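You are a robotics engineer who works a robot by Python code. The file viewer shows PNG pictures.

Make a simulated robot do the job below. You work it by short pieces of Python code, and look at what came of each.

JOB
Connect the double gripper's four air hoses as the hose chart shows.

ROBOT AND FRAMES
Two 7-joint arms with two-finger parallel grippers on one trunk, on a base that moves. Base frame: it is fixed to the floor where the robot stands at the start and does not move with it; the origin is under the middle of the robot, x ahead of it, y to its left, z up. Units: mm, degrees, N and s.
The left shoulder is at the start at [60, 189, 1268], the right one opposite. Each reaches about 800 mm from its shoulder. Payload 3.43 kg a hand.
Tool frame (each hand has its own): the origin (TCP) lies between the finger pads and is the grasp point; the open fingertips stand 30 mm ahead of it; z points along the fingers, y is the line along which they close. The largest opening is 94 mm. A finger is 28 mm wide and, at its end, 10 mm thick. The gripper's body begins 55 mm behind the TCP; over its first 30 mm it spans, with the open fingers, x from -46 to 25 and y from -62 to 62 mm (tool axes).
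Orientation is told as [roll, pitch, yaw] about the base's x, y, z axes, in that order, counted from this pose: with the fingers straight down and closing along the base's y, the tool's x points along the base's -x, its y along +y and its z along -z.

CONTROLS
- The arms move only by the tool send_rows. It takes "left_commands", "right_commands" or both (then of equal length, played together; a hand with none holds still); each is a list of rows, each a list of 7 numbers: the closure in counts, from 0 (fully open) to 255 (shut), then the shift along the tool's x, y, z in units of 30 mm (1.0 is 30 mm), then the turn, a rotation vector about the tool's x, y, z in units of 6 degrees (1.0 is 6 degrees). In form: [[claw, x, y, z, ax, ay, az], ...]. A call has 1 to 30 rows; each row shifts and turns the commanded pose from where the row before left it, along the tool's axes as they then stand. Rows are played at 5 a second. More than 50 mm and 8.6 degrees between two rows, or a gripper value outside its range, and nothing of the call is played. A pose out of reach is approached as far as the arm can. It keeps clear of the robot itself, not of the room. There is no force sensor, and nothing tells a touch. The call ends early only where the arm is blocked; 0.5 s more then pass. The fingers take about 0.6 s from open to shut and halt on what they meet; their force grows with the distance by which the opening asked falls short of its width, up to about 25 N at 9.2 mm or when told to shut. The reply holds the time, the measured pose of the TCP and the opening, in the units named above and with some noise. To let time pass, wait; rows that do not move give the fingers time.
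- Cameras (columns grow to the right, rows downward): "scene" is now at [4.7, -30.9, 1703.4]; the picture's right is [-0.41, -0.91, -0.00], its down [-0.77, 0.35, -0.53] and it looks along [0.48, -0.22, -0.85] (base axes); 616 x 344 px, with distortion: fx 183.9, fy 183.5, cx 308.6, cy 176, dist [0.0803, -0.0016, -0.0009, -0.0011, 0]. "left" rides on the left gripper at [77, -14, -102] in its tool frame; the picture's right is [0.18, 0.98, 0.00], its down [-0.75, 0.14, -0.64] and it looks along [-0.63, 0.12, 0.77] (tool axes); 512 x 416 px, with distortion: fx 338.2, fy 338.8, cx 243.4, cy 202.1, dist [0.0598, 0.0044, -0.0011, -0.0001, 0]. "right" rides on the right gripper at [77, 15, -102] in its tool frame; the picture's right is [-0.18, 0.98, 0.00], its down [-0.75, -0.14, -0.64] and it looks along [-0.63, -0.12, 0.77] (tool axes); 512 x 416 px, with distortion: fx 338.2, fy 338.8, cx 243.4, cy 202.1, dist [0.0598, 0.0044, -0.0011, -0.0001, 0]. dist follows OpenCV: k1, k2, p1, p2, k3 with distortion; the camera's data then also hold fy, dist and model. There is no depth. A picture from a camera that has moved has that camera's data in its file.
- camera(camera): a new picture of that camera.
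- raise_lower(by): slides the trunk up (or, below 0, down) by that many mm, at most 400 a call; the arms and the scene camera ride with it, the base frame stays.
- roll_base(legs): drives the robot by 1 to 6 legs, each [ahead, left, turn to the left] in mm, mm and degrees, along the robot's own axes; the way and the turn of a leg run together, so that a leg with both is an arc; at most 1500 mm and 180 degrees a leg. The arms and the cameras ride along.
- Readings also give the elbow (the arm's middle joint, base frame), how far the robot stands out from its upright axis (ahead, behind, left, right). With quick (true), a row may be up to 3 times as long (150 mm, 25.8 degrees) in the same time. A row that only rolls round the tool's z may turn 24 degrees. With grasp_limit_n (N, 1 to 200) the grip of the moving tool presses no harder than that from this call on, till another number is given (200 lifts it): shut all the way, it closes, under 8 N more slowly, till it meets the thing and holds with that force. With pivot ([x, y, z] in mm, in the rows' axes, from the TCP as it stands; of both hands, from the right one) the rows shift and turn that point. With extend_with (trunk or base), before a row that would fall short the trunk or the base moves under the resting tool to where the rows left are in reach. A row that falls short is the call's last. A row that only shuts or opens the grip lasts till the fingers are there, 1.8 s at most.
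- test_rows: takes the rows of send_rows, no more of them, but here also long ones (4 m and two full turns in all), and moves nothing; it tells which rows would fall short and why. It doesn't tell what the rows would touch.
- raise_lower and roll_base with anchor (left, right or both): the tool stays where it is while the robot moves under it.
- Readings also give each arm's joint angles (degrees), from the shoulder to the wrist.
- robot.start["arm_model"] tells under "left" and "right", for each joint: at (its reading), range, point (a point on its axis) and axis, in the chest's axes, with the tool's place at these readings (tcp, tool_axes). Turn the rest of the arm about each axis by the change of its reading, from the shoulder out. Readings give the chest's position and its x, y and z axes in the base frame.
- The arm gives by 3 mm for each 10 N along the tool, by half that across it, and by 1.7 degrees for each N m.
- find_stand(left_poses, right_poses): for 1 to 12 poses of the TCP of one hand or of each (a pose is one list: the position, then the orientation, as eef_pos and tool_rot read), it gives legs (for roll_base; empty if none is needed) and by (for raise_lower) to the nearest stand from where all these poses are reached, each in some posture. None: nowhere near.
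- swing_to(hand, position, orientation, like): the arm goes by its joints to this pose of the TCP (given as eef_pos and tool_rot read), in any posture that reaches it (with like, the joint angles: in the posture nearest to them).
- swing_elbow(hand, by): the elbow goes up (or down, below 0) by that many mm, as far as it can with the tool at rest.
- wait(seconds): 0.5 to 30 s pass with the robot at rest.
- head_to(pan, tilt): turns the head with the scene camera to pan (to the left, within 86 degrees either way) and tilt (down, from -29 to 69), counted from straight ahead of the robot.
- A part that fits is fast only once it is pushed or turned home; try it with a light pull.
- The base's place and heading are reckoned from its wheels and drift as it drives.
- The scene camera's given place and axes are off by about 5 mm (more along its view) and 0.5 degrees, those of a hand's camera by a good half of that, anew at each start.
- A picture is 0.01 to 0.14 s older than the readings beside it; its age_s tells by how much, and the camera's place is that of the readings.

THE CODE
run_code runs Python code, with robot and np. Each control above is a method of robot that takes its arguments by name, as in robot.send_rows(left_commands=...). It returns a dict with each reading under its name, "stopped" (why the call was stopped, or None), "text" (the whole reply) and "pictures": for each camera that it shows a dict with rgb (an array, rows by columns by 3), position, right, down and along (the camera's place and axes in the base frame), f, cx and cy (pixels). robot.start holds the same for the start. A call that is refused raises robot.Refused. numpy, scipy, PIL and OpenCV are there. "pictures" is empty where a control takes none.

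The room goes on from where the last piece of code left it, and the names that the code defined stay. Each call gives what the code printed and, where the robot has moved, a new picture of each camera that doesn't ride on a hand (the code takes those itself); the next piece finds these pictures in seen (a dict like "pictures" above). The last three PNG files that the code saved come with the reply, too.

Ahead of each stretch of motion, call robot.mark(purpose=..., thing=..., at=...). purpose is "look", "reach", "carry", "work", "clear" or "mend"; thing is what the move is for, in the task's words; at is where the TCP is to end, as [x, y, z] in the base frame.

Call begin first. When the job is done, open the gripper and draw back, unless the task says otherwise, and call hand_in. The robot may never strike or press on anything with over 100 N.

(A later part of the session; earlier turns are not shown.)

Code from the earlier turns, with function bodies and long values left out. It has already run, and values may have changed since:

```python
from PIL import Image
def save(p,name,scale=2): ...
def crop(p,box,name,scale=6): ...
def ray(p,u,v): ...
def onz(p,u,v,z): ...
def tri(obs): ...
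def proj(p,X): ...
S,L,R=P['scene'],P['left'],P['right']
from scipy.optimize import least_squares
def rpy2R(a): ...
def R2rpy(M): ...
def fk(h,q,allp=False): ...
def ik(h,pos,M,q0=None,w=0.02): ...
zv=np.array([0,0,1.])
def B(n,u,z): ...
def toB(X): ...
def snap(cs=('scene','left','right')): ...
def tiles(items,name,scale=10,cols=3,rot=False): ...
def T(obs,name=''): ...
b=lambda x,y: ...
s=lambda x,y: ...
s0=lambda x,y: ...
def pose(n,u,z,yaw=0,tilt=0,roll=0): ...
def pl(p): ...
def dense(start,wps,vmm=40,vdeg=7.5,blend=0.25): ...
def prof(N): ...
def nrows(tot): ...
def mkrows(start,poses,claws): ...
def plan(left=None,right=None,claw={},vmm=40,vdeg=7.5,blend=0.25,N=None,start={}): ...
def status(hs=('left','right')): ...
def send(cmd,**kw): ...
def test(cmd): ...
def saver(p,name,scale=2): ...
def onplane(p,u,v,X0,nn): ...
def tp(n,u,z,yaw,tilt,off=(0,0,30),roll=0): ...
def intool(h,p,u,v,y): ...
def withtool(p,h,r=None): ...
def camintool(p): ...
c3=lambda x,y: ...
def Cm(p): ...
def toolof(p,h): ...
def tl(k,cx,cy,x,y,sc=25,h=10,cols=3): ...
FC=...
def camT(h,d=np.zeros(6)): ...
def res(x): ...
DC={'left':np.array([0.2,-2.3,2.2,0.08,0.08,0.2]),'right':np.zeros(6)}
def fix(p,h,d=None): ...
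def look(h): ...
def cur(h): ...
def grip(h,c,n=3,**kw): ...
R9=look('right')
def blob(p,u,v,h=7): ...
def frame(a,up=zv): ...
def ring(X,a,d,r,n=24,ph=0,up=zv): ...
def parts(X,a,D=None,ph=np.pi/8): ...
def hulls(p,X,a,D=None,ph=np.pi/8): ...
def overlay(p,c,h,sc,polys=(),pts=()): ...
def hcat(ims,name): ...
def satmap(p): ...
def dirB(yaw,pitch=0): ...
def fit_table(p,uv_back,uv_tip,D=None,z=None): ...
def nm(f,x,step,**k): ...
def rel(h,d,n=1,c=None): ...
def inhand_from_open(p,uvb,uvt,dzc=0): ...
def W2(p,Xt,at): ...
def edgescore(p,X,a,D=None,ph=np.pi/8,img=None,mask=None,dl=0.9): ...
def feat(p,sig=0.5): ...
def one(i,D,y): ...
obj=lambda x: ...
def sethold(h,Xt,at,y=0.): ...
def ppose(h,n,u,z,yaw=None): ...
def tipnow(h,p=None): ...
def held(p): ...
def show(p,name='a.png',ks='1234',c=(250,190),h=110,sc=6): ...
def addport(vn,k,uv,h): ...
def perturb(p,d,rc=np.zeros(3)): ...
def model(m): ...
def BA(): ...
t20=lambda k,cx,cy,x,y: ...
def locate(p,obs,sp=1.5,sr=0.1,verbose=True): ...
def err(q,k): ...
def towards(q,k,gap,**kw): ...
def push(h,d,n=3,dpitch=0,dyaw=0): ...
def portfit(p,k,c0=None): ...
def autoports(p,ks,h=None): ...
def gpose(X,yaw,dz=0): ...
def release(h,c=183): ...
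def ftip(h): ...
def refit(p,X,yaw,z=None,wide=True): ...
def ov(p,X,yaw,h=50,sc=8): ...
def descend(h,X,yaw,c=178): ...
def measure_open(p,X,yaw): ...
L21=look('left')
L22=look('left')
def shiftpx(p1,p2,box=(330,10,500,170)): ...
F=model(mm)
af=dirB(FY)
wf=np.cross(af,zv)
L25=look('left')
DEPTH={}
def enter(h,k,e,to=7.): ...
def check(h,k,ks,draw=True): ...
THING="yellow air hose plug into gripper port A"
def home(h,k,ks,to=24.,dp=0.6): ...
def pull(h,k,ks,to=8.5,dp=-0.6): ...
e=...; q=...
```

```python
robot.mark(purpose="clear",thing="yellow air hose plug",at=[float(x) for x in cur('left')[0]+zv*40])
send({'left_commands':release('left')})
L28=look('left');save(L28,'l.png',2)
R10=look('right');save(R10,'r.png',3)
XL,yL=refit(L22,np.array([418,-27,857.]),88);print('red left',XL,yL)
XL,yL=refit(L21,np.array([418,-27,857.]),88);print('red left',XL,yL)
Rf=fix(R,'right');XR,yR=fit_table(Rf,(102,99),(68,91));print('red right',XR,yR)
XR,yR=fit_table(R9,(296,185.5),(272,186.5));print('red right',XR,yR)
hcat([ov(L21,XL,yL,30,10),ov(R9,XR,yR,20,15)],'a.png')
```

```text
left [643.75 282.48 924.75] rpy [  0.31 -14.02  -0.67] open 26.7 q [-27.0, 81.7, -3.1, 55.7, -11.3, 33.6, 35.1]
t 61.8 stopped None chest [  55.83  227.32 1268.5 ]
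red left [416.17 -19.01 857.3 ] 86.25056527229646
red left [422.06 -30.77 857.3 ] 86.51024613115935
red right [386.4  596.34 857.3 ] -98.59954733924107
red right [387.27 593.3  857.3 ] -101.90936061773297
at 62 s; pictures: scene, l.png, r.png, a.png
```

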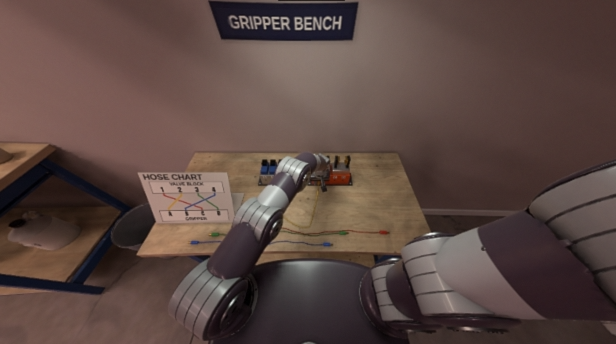

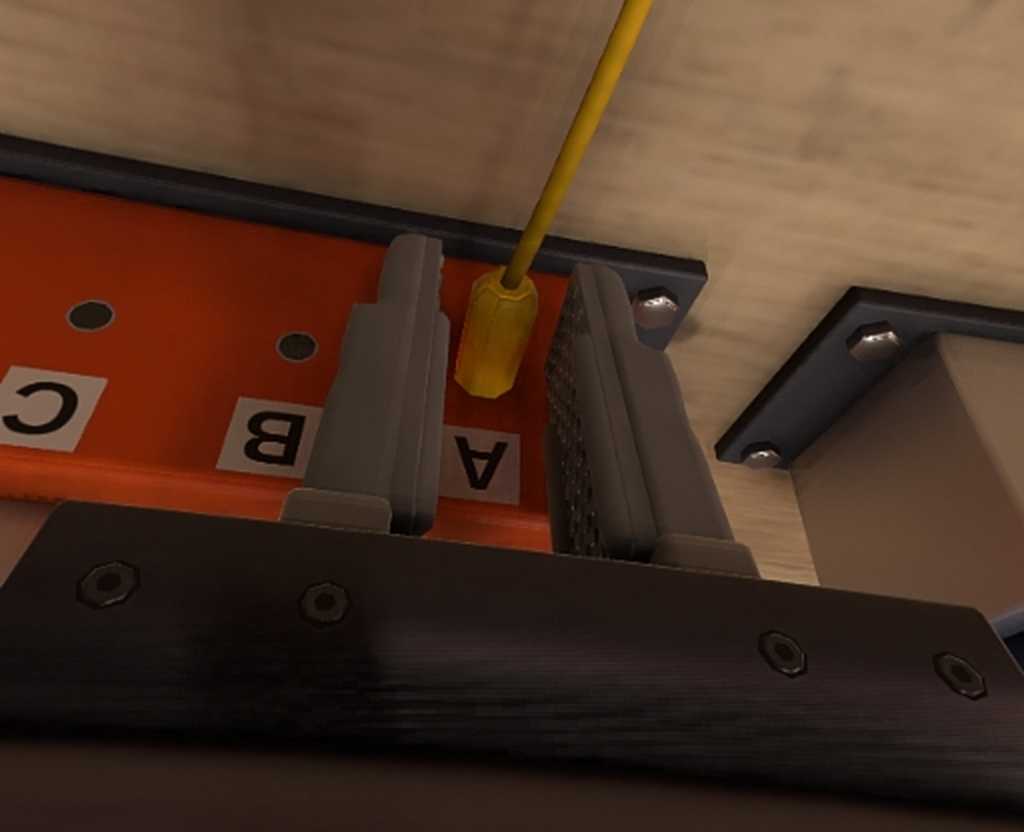

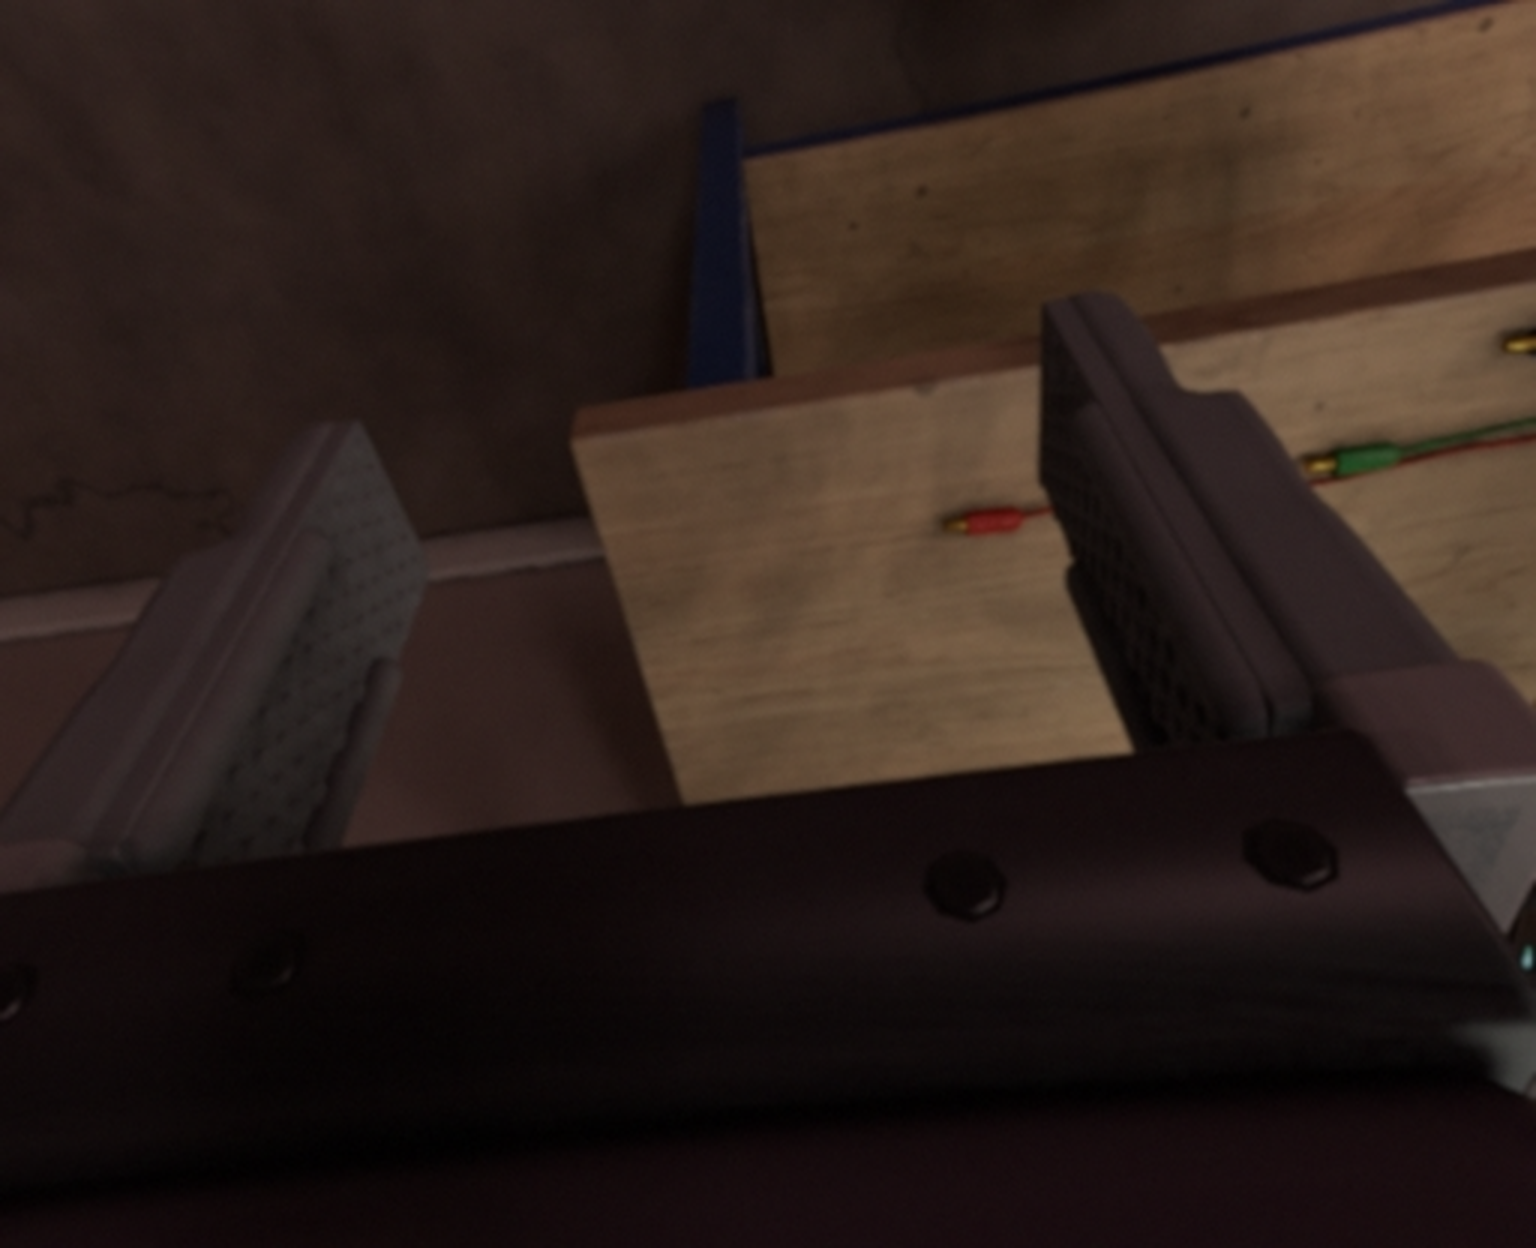

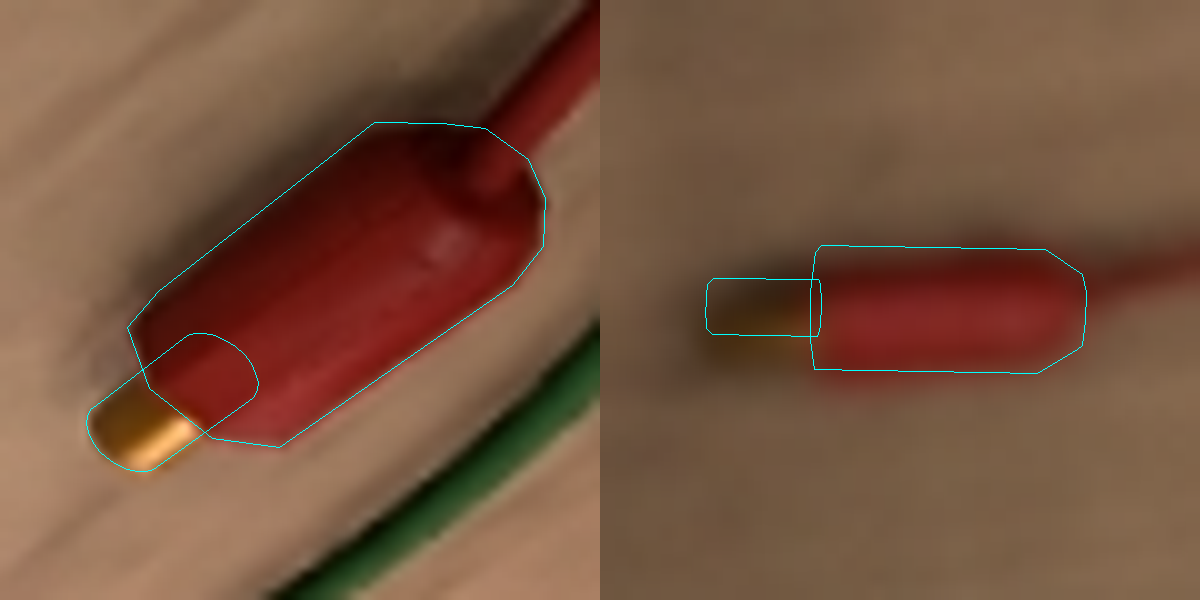

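```python
XL,yL=np.array([420,-28,857.3]),88.;XR,yR=np.array([389,595,857.3]),-92.
f=ftip('left')
WL=[tp(f[0]-8,f[1],f[2]+40,0,14),tp(560,200,950,25,14),tp(430,10,935,80,14),gpose(XL,yL,45)]
WR=[tp(270,630,1120,-35,6),tp(380,580,960,-82,13),gpose(XR,yR,45)]
robot.mark(purpose="reach",thing="red air hose's two plugs",at=[float(x) for x in gpose(XL,yL)[0]])
cmd=plan(left=WL,right=WR,claw={'left':168,'right':168},blend=.2);test(cmd);send(cmd)
```

```text
15 rows: every row is in reach
left [418.15  -3.41 924.85] rpy [  0.17 -13.64  88.13] open 32.0 q [-1.3, 28.1, 53.7, 91.8, -66.2, 15.0, 154.8]
right [389.04 567.76 927.29] rpy [ -0.09 -13.79 -92.1 ] open 31.9 q [20.4, 9.5, 83.1, 70.6, -47.5, 18.0, 117.2]
t 65.8 stopped None chest [  57.29  226.39 1262.1 ]
at 66 s; pictures: scene
```

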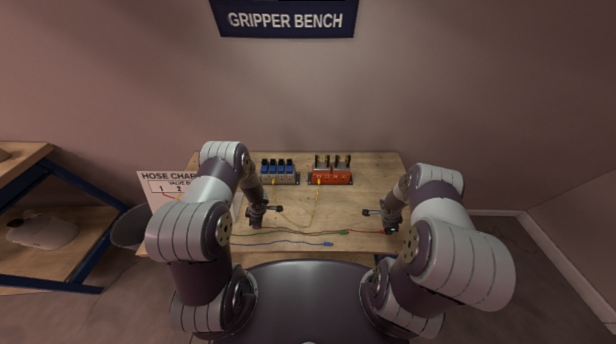

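```python
L29=look('left');R11=look('right');save(L29,'l.png',2);save(R11,'r.png',3);S10=snap(('scene',))['scene'];crop(S10,(150,110,470,270),'a.png',6)
```

```text
at 66 s; pictures: l.png, r.png, a.png
```

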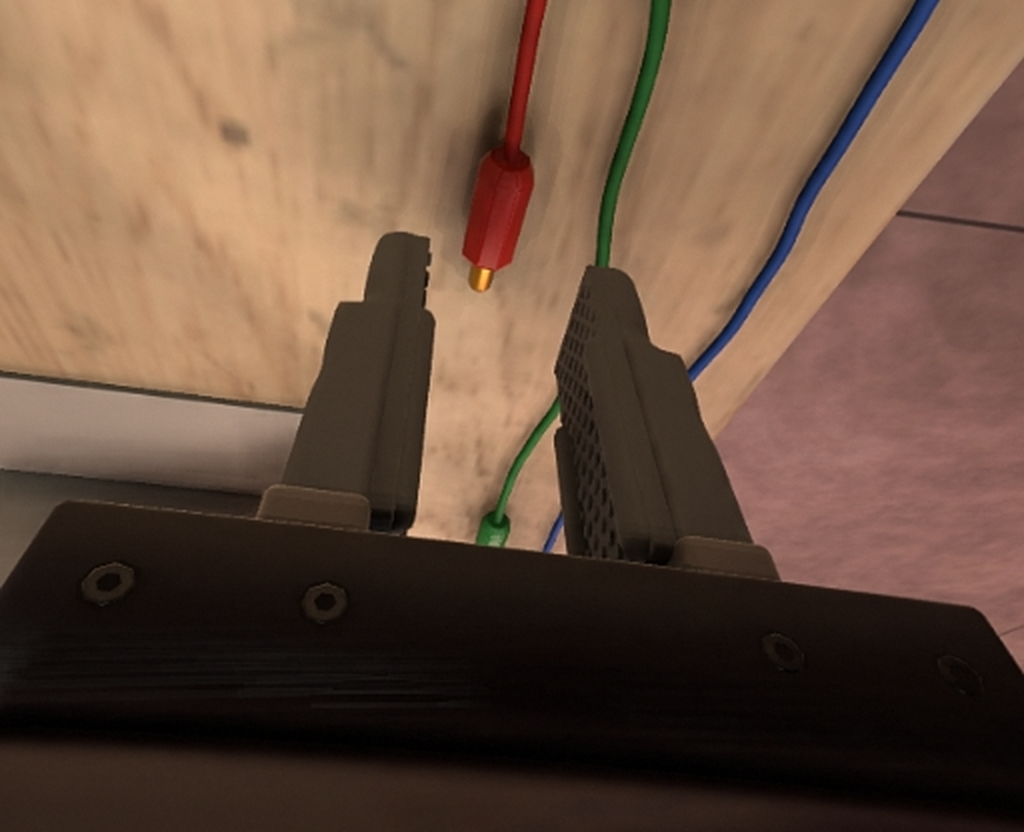

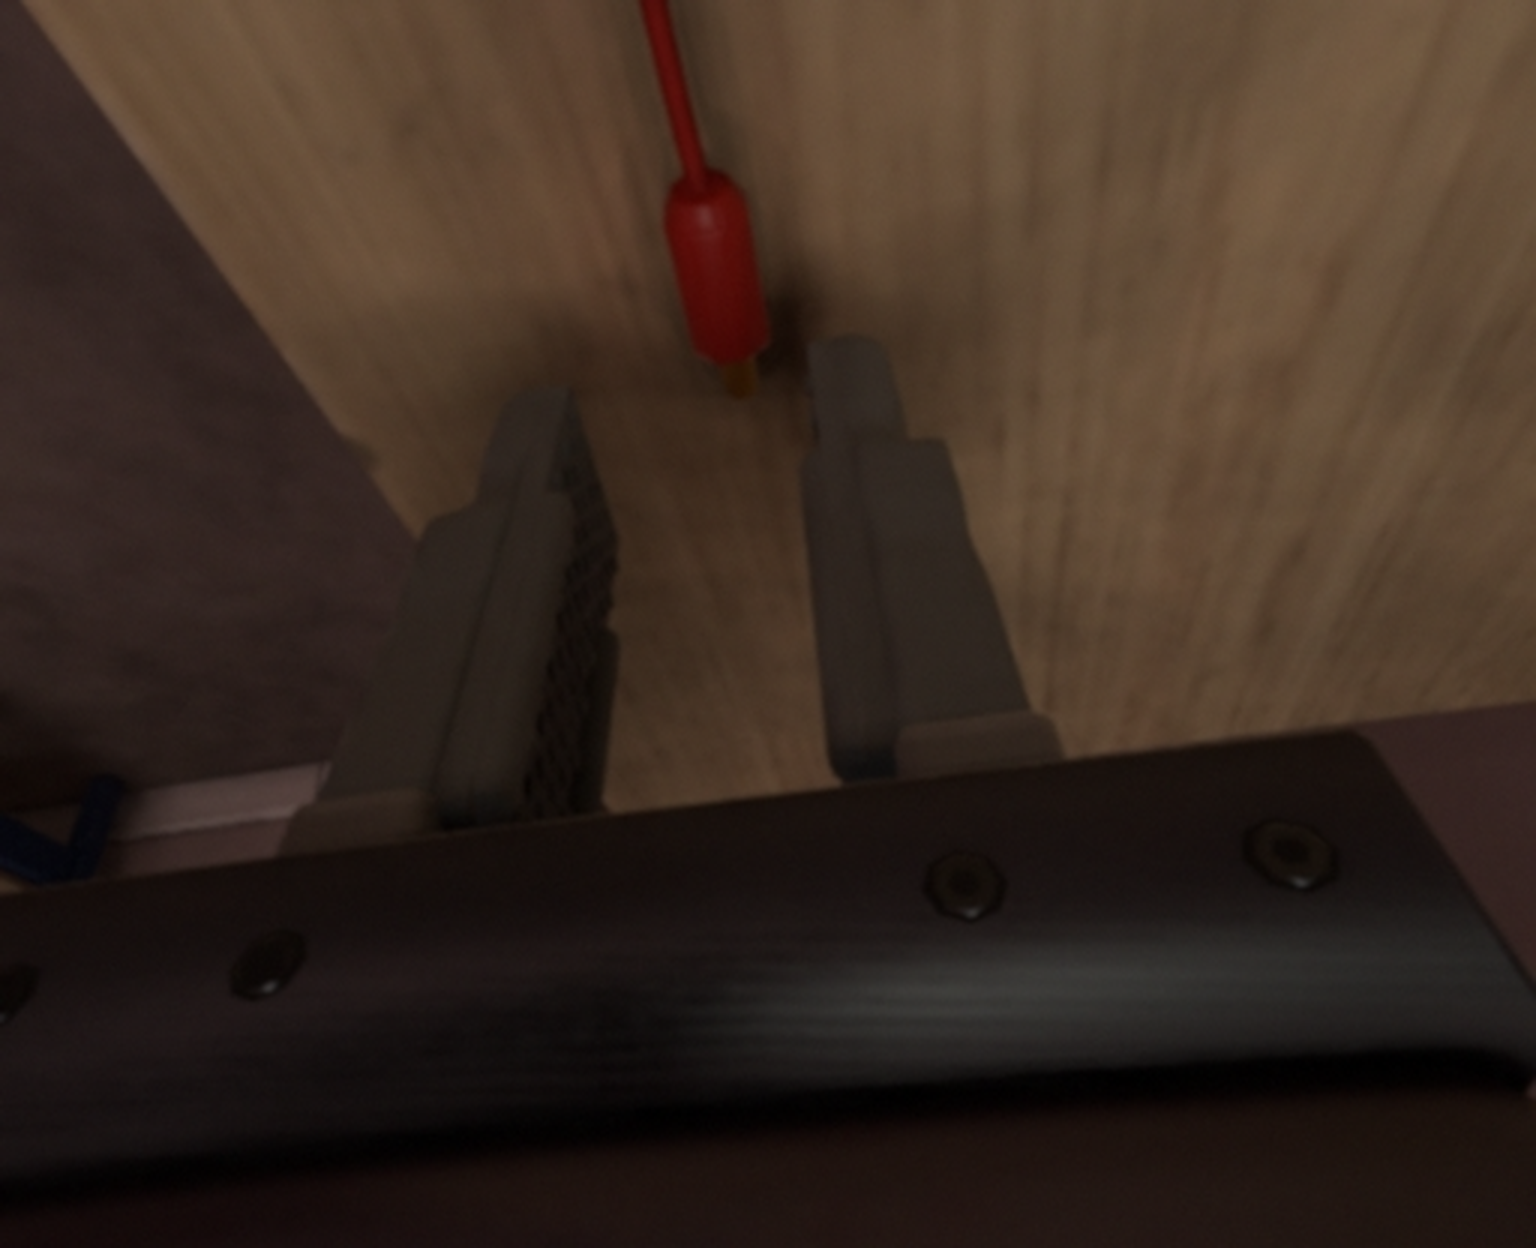

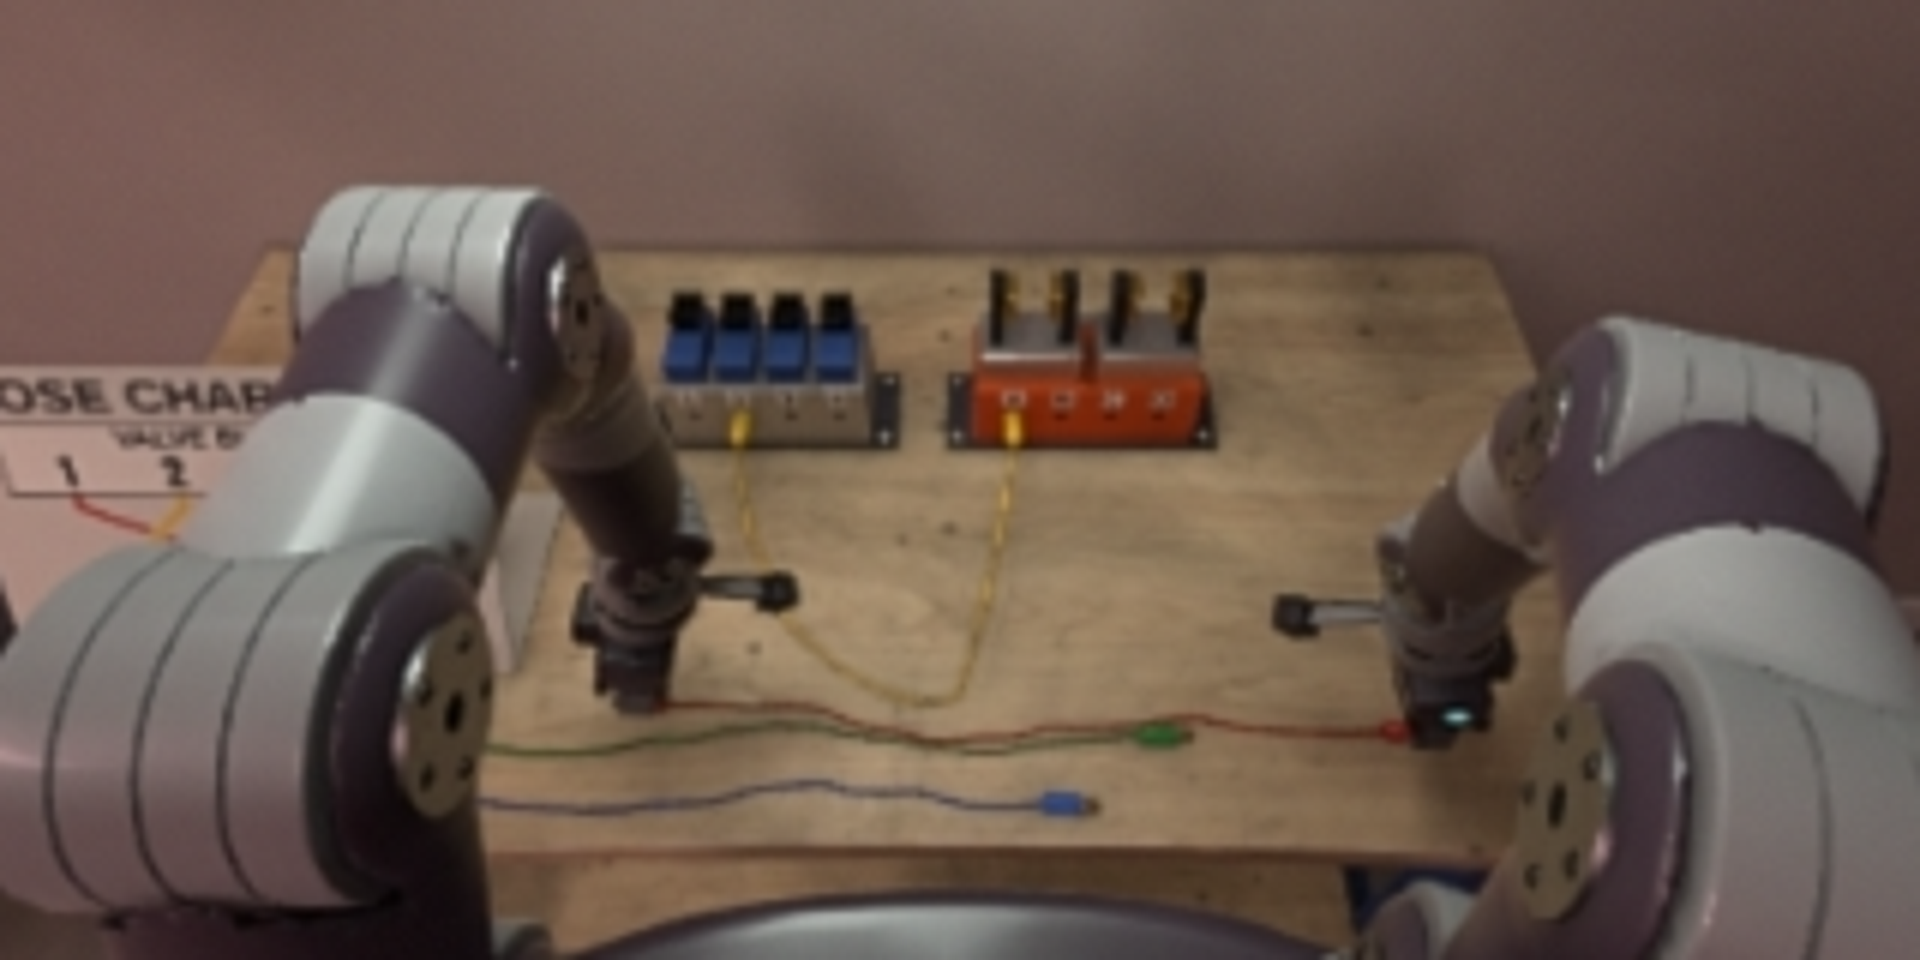

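```python
def bright(p,g=1.8):
    q=dict(p);q['rgb']=np.clip(np.asarray(p['rgb']).astype(float)*g,0,255);return q
Rb,R11b=bright(fix(R,'right')),bright(R11)
tiles([(Rb,(119,141),10),(Rb,(347,101),10),(Rb,(142,190),10),(R11b,(190,129),10),(R11b,(269,115),10),(R11b,(206,183),10)],'a.png',25)
tiles([(bright(R11,3),c,20) for c in [(89,321),(321,294),(430,284)]]+[(bright(L29,3),c,20) for c in [(162,301),(391,327),(54,292),(480,338)]],'b.png',10,cols=4)
```

```text
at 66 s; pictures: a.png, b.png
```

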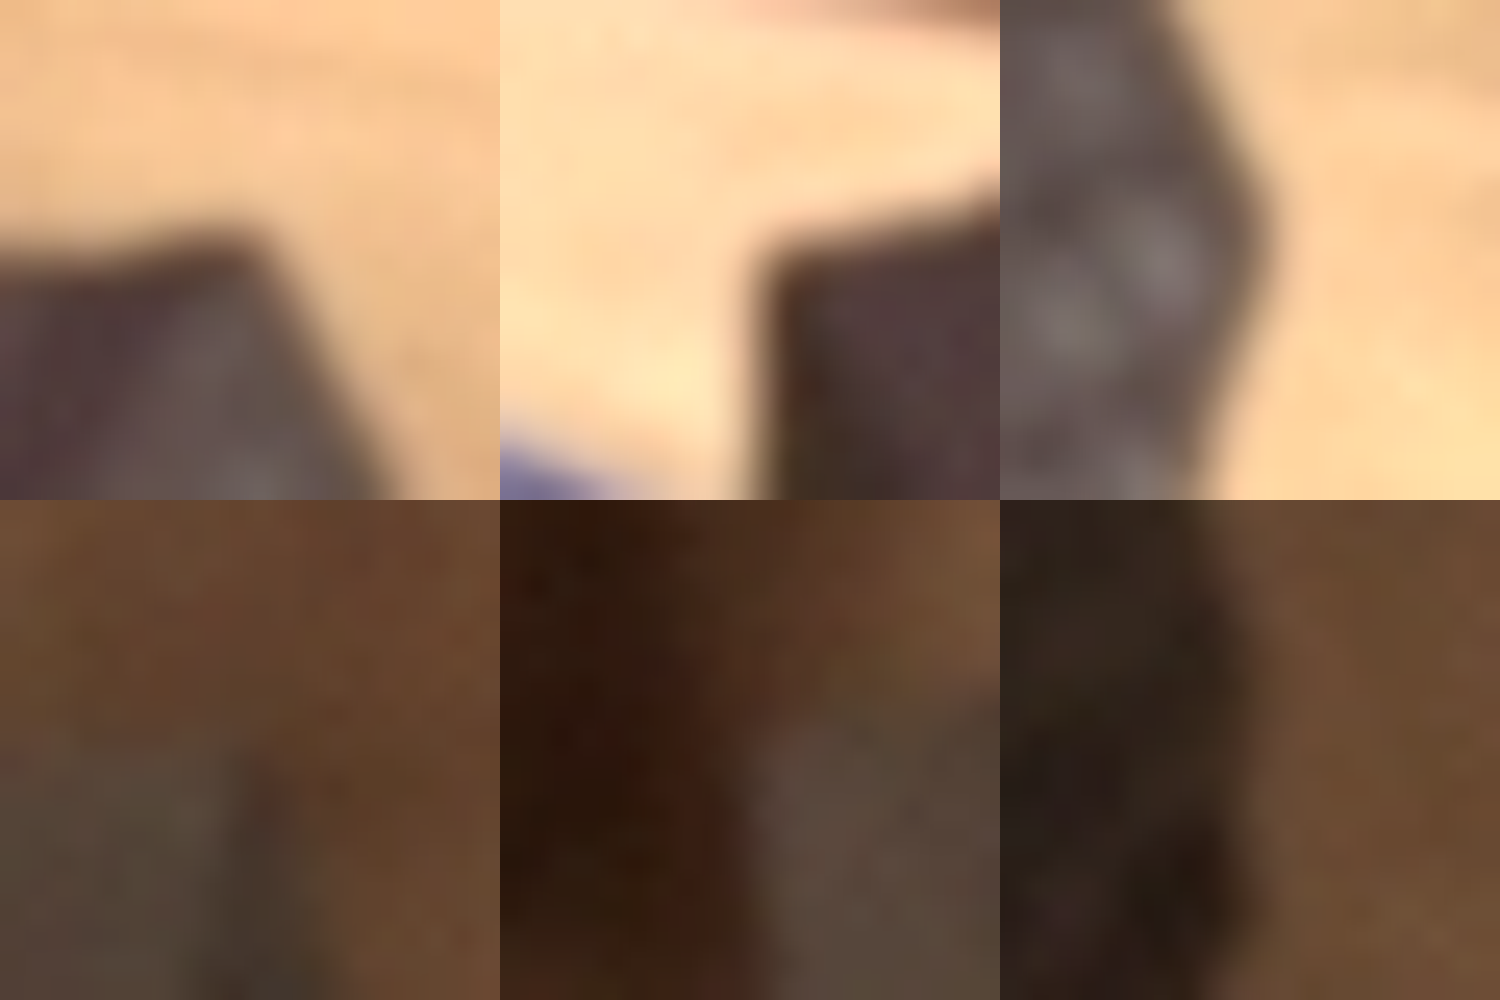

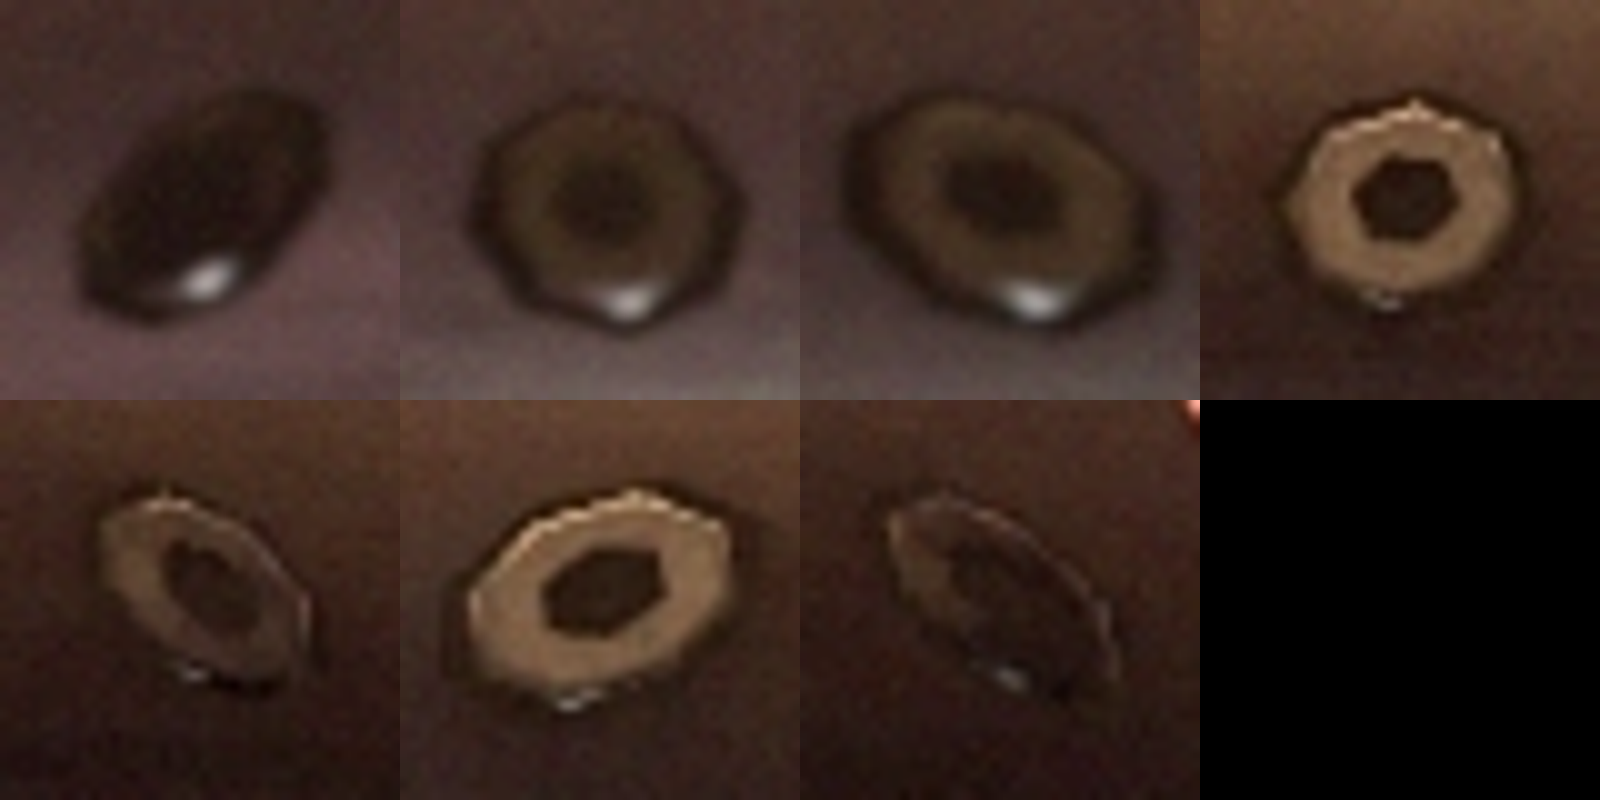

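```python
t10=lambda k,cx,cy,x,y:np.array(tl(k,cx,cy,x,y,sc=10,h=20,cols=4))
SL=[t10(5,54,292,605,591),t10(3,162,301,1406,199),t10(4,391,327,213,591)]
SR=[t10(0,89,321,208,197),t10(1,321,294,602,199),t10(2,430,284,1003,191)]
pl_=camT('left',DC['left'])
S3=[onplane(pl_,*c,np.array([25.,0,0]),np.array([1.,0,0])) for c in SL];print(S3)
# left camera's own view of the corners, as the reference for the same corners of the right gripper
FR=[(tl(0,119,141,262,225),-47.0,1),(tl(1,347,101,755,245),47.0,1),(tl(3,190,129,262,735),-15.95,1),(tl(4,269,115,750,735),15.95,1),(tl(2,142,190,1283,235),-47.0,-1)]
def res(x):
    a,b_=camT('left',DC['left']+x[6:12]),camT('right',x[:6]);xs,zs,y1,y2,xc,po,zc,xf=x[12:];o=[]
    for cam,FF in ((a,FC),(b_,FR)):
        for uv_,y,sg in FF: o+=list((proj(cam,[xc if sg>0 else -xf,y+np.sign(y)*po,zc])[0]-uv_)/(0.5 if sg>0 else 1.2))
    for cam,SS,ys in ((a,SL,(-y2,-y1,y1)),(b_,SR,(-y1,y1,y2))):
        for c,y in zip(SS,ys):o+=list((proj(cam,[xs,y,zs])[0]-c)/.3)
    return np.r_[o,x[:3]/3,x[3:6]/0.3,x[6:9]/.15,x[9:12]/.1,(xc-14)/.5,(xf-14)/.5,(zc-30)/.5,po/.7]
s_=least_squares(res,np.r_[np.zeros(12),25,S3[0][2],abs(S3[1][1]),abs(S3[0][1]),14,.6,30,14]);print(s_.x,'\n',s_.fun)
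print(np.sqrt(np.diag(np.linalg.pinv(s_.jac.T@s_.jac)))[:6])
DC['right']=s_.x[:6].copy()
R11=look('right');L29=look('left')
XL,yL=refit(L29,XL,yL);XR,yR=fit_table(R11,c3(697,183),c3(740,387));XR,yR=refit(R11,XR,yR);print(XL,yL,XR,yR)
hcat([ov(L29,XL,yL),ov(bright(R11),XR,yR)],'a.png')
for xy in [(660,5),(640,100),(612,190),(603,262)]:print('green',toB(onz(L29,xy[0]/2,xy[1]/2,853)))
```

```text
[array([ 25.  , -38.61, -64.81]), array([ 25.  , -21.16, -64.79]), array([ 25.  ,  21.21, -64.8 ])]
[ -1.05   2.1    2.04   0.02   0.46  -0.01   0.03  -0.02   0.02   0.04
   0.06  -0.    25.34 -64.92  21.05  38.47  13.7    0.63  29.73  14.02] 
 [ 0.23  0.38  1.26 -0.07 -0.21  0.45 -0.05 -0.34  0.1   0.49  0.03 -1.6
  0.79 -0.46 -0.05 -0.26  0.18 -0.52  0.23  0.51  0.66  0.83 -0.58 -0.15
  0.71  0.29 -0.44 -0.24 -0.41  0.4   0.73 -0.08 -0.61 -0.19 -0.35  0.7
  0.68  0.06  1.54 -0.03  0.21 -0.1   0.13  0.4   0.62 -0.   -0.59  0.05
 -0.53  0.9 ]
[0.2  0.21 0.17 0.11 0.11 0.07]
[419.59 -28.48 857.3 ] 87.33723142112876 [391.55 588.75 857.3 ] -92.12820941310449
green [393.61  36.51 853.  ]
green [391.05  17.12 853.  ]
green [390.28  -6.7  853.  ]
green [385.78 -30.17 853.  ]
at 66 s; pictures: a.png
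```

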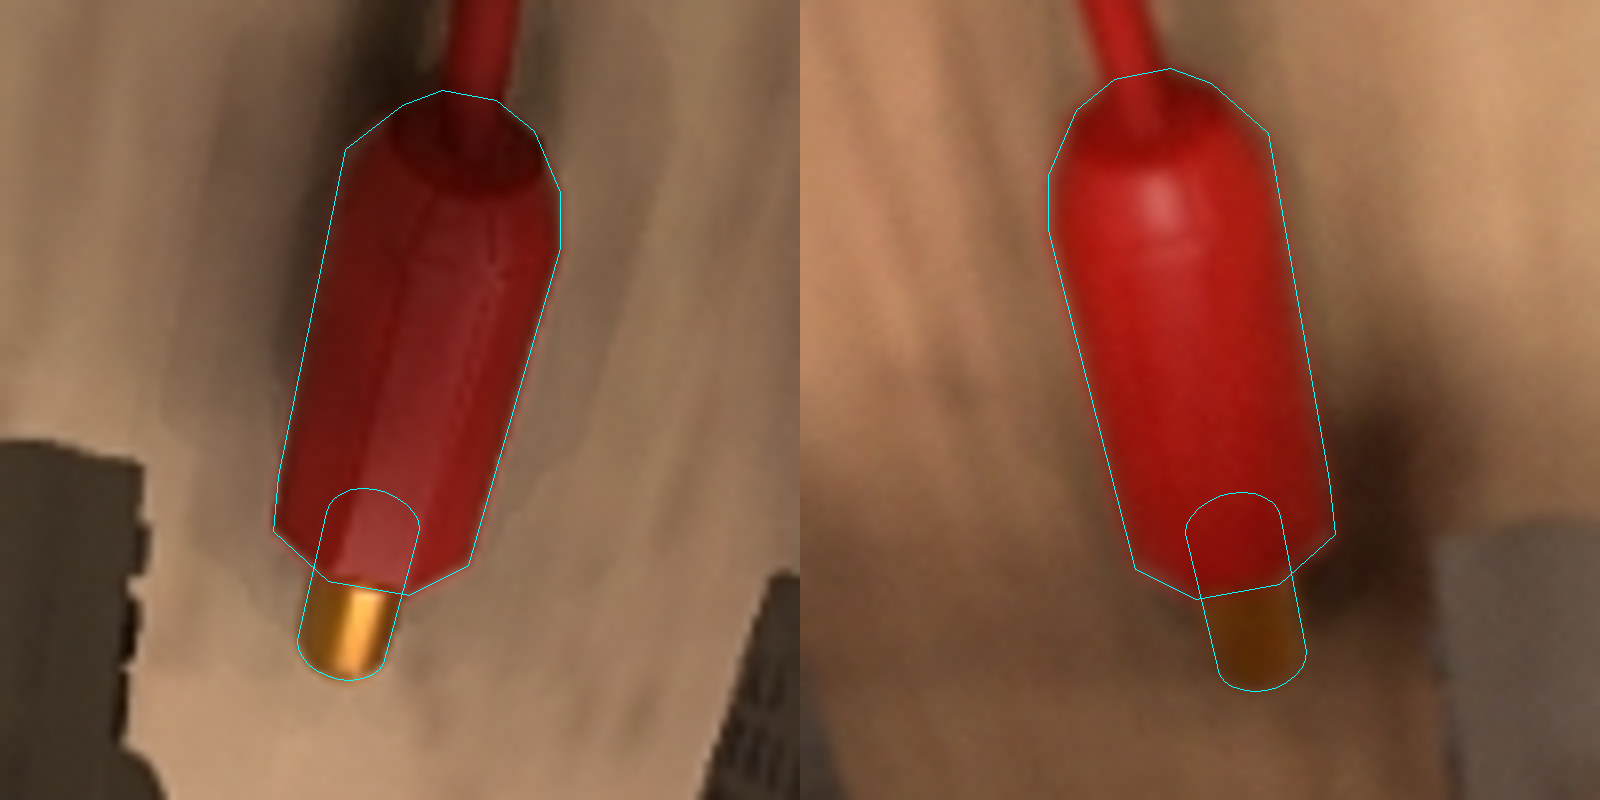

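```python
def descend2(PL,cl):
    robot.mark(purpose="reach",thing=THING,at=[float(x) for x in gpose(*list(PL.values())[0])[0]])
    for h in PL:print('target',h,toB(gpose(*PL[h])[0]))
    send(plan(**{h:[gpose(*PL[h],18),gpose(*PL[h],-0.5)] for h in PL},vmm=20,blend=.1,claw=cl))
OPEN={}
def measure2(PL):
    ims=[]
    for h in PL:
        p=look(h);X2,y2,Xt,at=measure_open(p,*PL[h]);OPEN[h]=(p,Xt,at);ims.append(ov(bright(p,1.5),X2,y2))
    hcat(ims,'a.png')
    hcat([Image.fromarray(np.asarray(OPEN[h][0]['rgb']).astype(np.uint8)).resize((896,728),Image.BICUBIC) for h in PL],'b.png')
THING="red air hose's two plugs"
PL={'left':(XL,yL),'right':(XR,yR)}
descend2(PL,{'left':185,'right':180})
measure2(PL)
```

```text
target left [418.49  -4.75 883.  ]
target right [392.43 565.01 883.  ]
left [420.38  -3.67 884.03] rpy [ -0.04 -14.46  87.33] open 25.8 q [-1.7, 29.8, 63.0, 80.5, -67.3, 15.5, 155.4]
right [391.86 565.83 881.74] rpy [ -0.13 -13.75 -92.24] open 27.7 q [19.9, 17.6, 84.5, 63.3, -52.6, 16.7, 123.1]
t 66.9 stopped None chest [  56.3   225.29 1251.1 ]
corner z 851.28 plug [419.62 -29.87 858.08] 87.3 tool [-18.83   2.01  31.65] [-96.83   0.05  24.96]
corner z 849.08 plug [391.62 588.51 855.88] -92.2 tool [-15.87   0.72  30.51] [-97.13   0.16  23.77]
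at 67 s; pictures: scene, a.png, b.png
```

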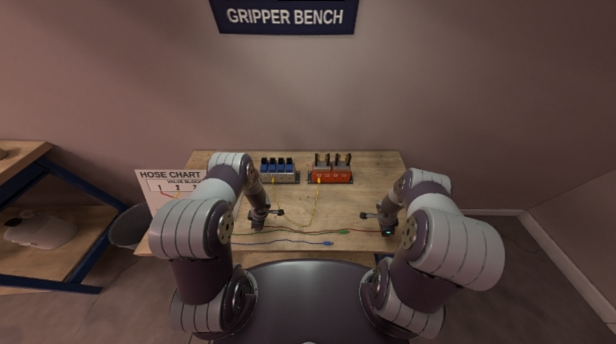

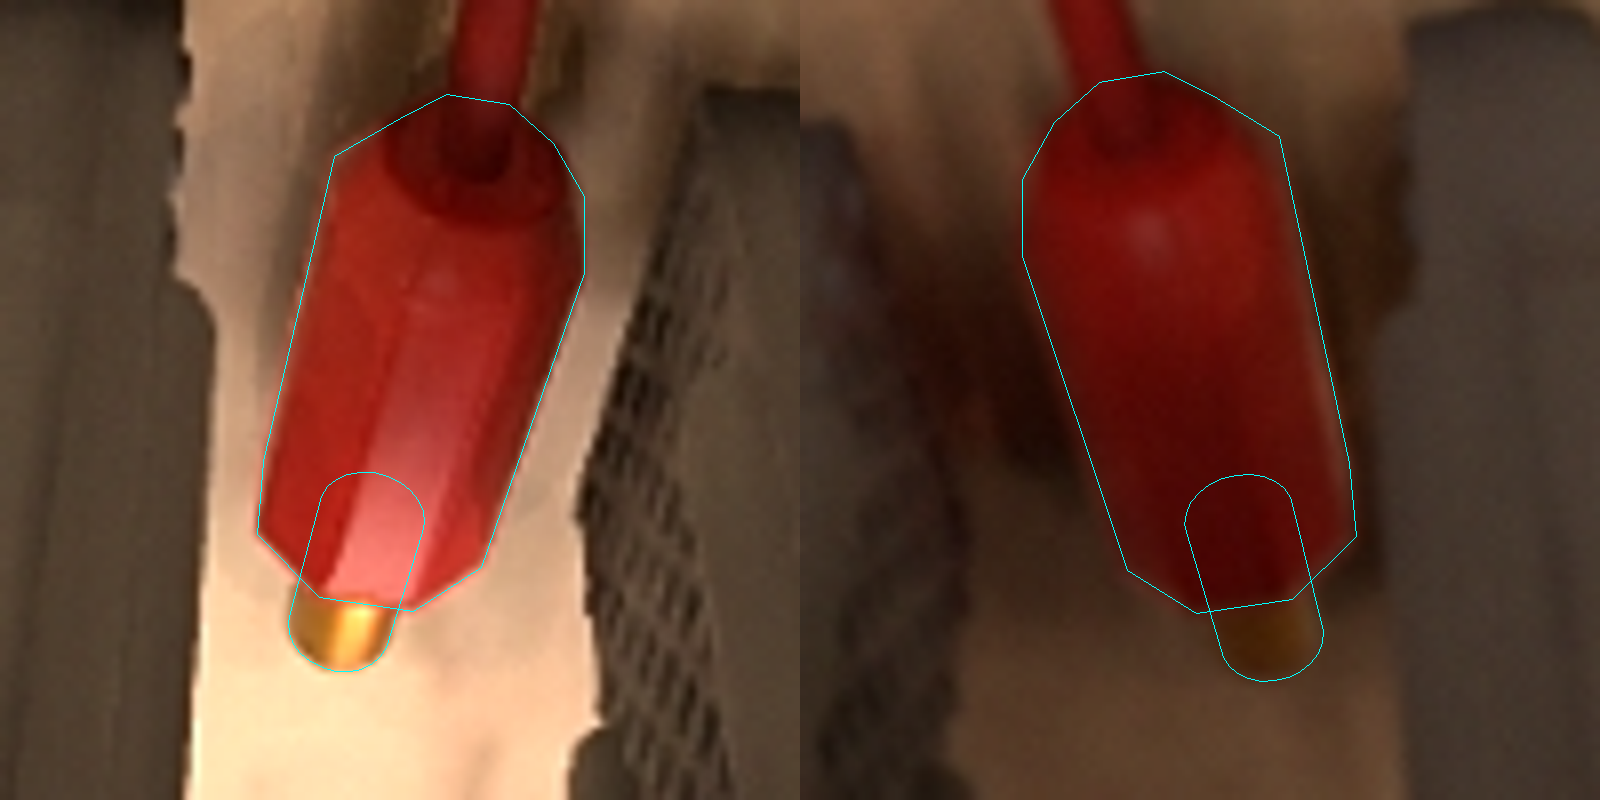

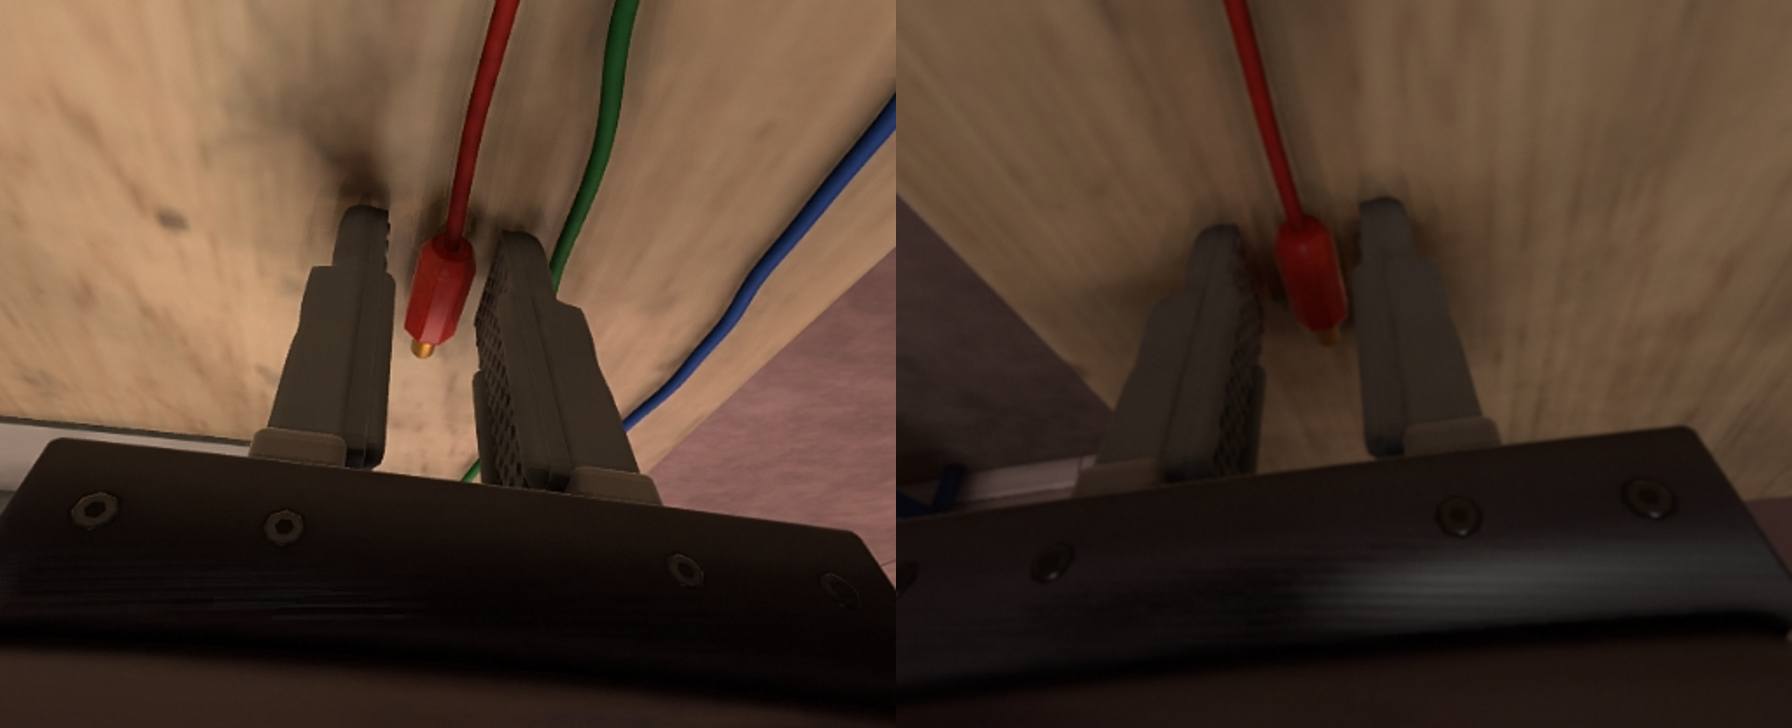

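```python
send({'left_commands':rel('left',[0,0,-.5],1),'right_commands':rel('right',[0,0,-2.0],1)})
old=dict(OPEN);measure2(PL)
print(shiftpx(old['left'][0],OPEN['left'][0],(20,10,180,170)),shiftpx(old['right'][0],OPEN['right'][0],(330,10,500,170)))
```

```text
left [419.28  -6.21 883.12] rpy [ -0.11 -14.29  87.37] open 25.8 q [-1.5, 29.8, 63.2, 80.3, -67.5, 15.4, 155.4]
right [391.87 566.39 881.43] rpy [  0.01 -13.76 -92.26] open 27.6 q [20.1, 17.7, 84.7, 63.0, -52.8, 16.6, 123.1]
t 67.4 stopped None chest [  55.02  226.13 1250.8 ]
corner z 850.4 plug [418.87 -31.64 857.2 ] 87.4 tool [-18.2    1.64  31.39] [-96.9    0.08  24.69]
corner z 848.76 plug [391.56 588.83 855.56] -92.3 tool [-15.64   0.58  30.47] [-97.13  -0.1   23.79]
(-1.127313914056927, -1.6828279467594172) (-0.012183934287918419, -0.06797381333225871)
at 67 s; pictures: scene, a.png, b.png
```

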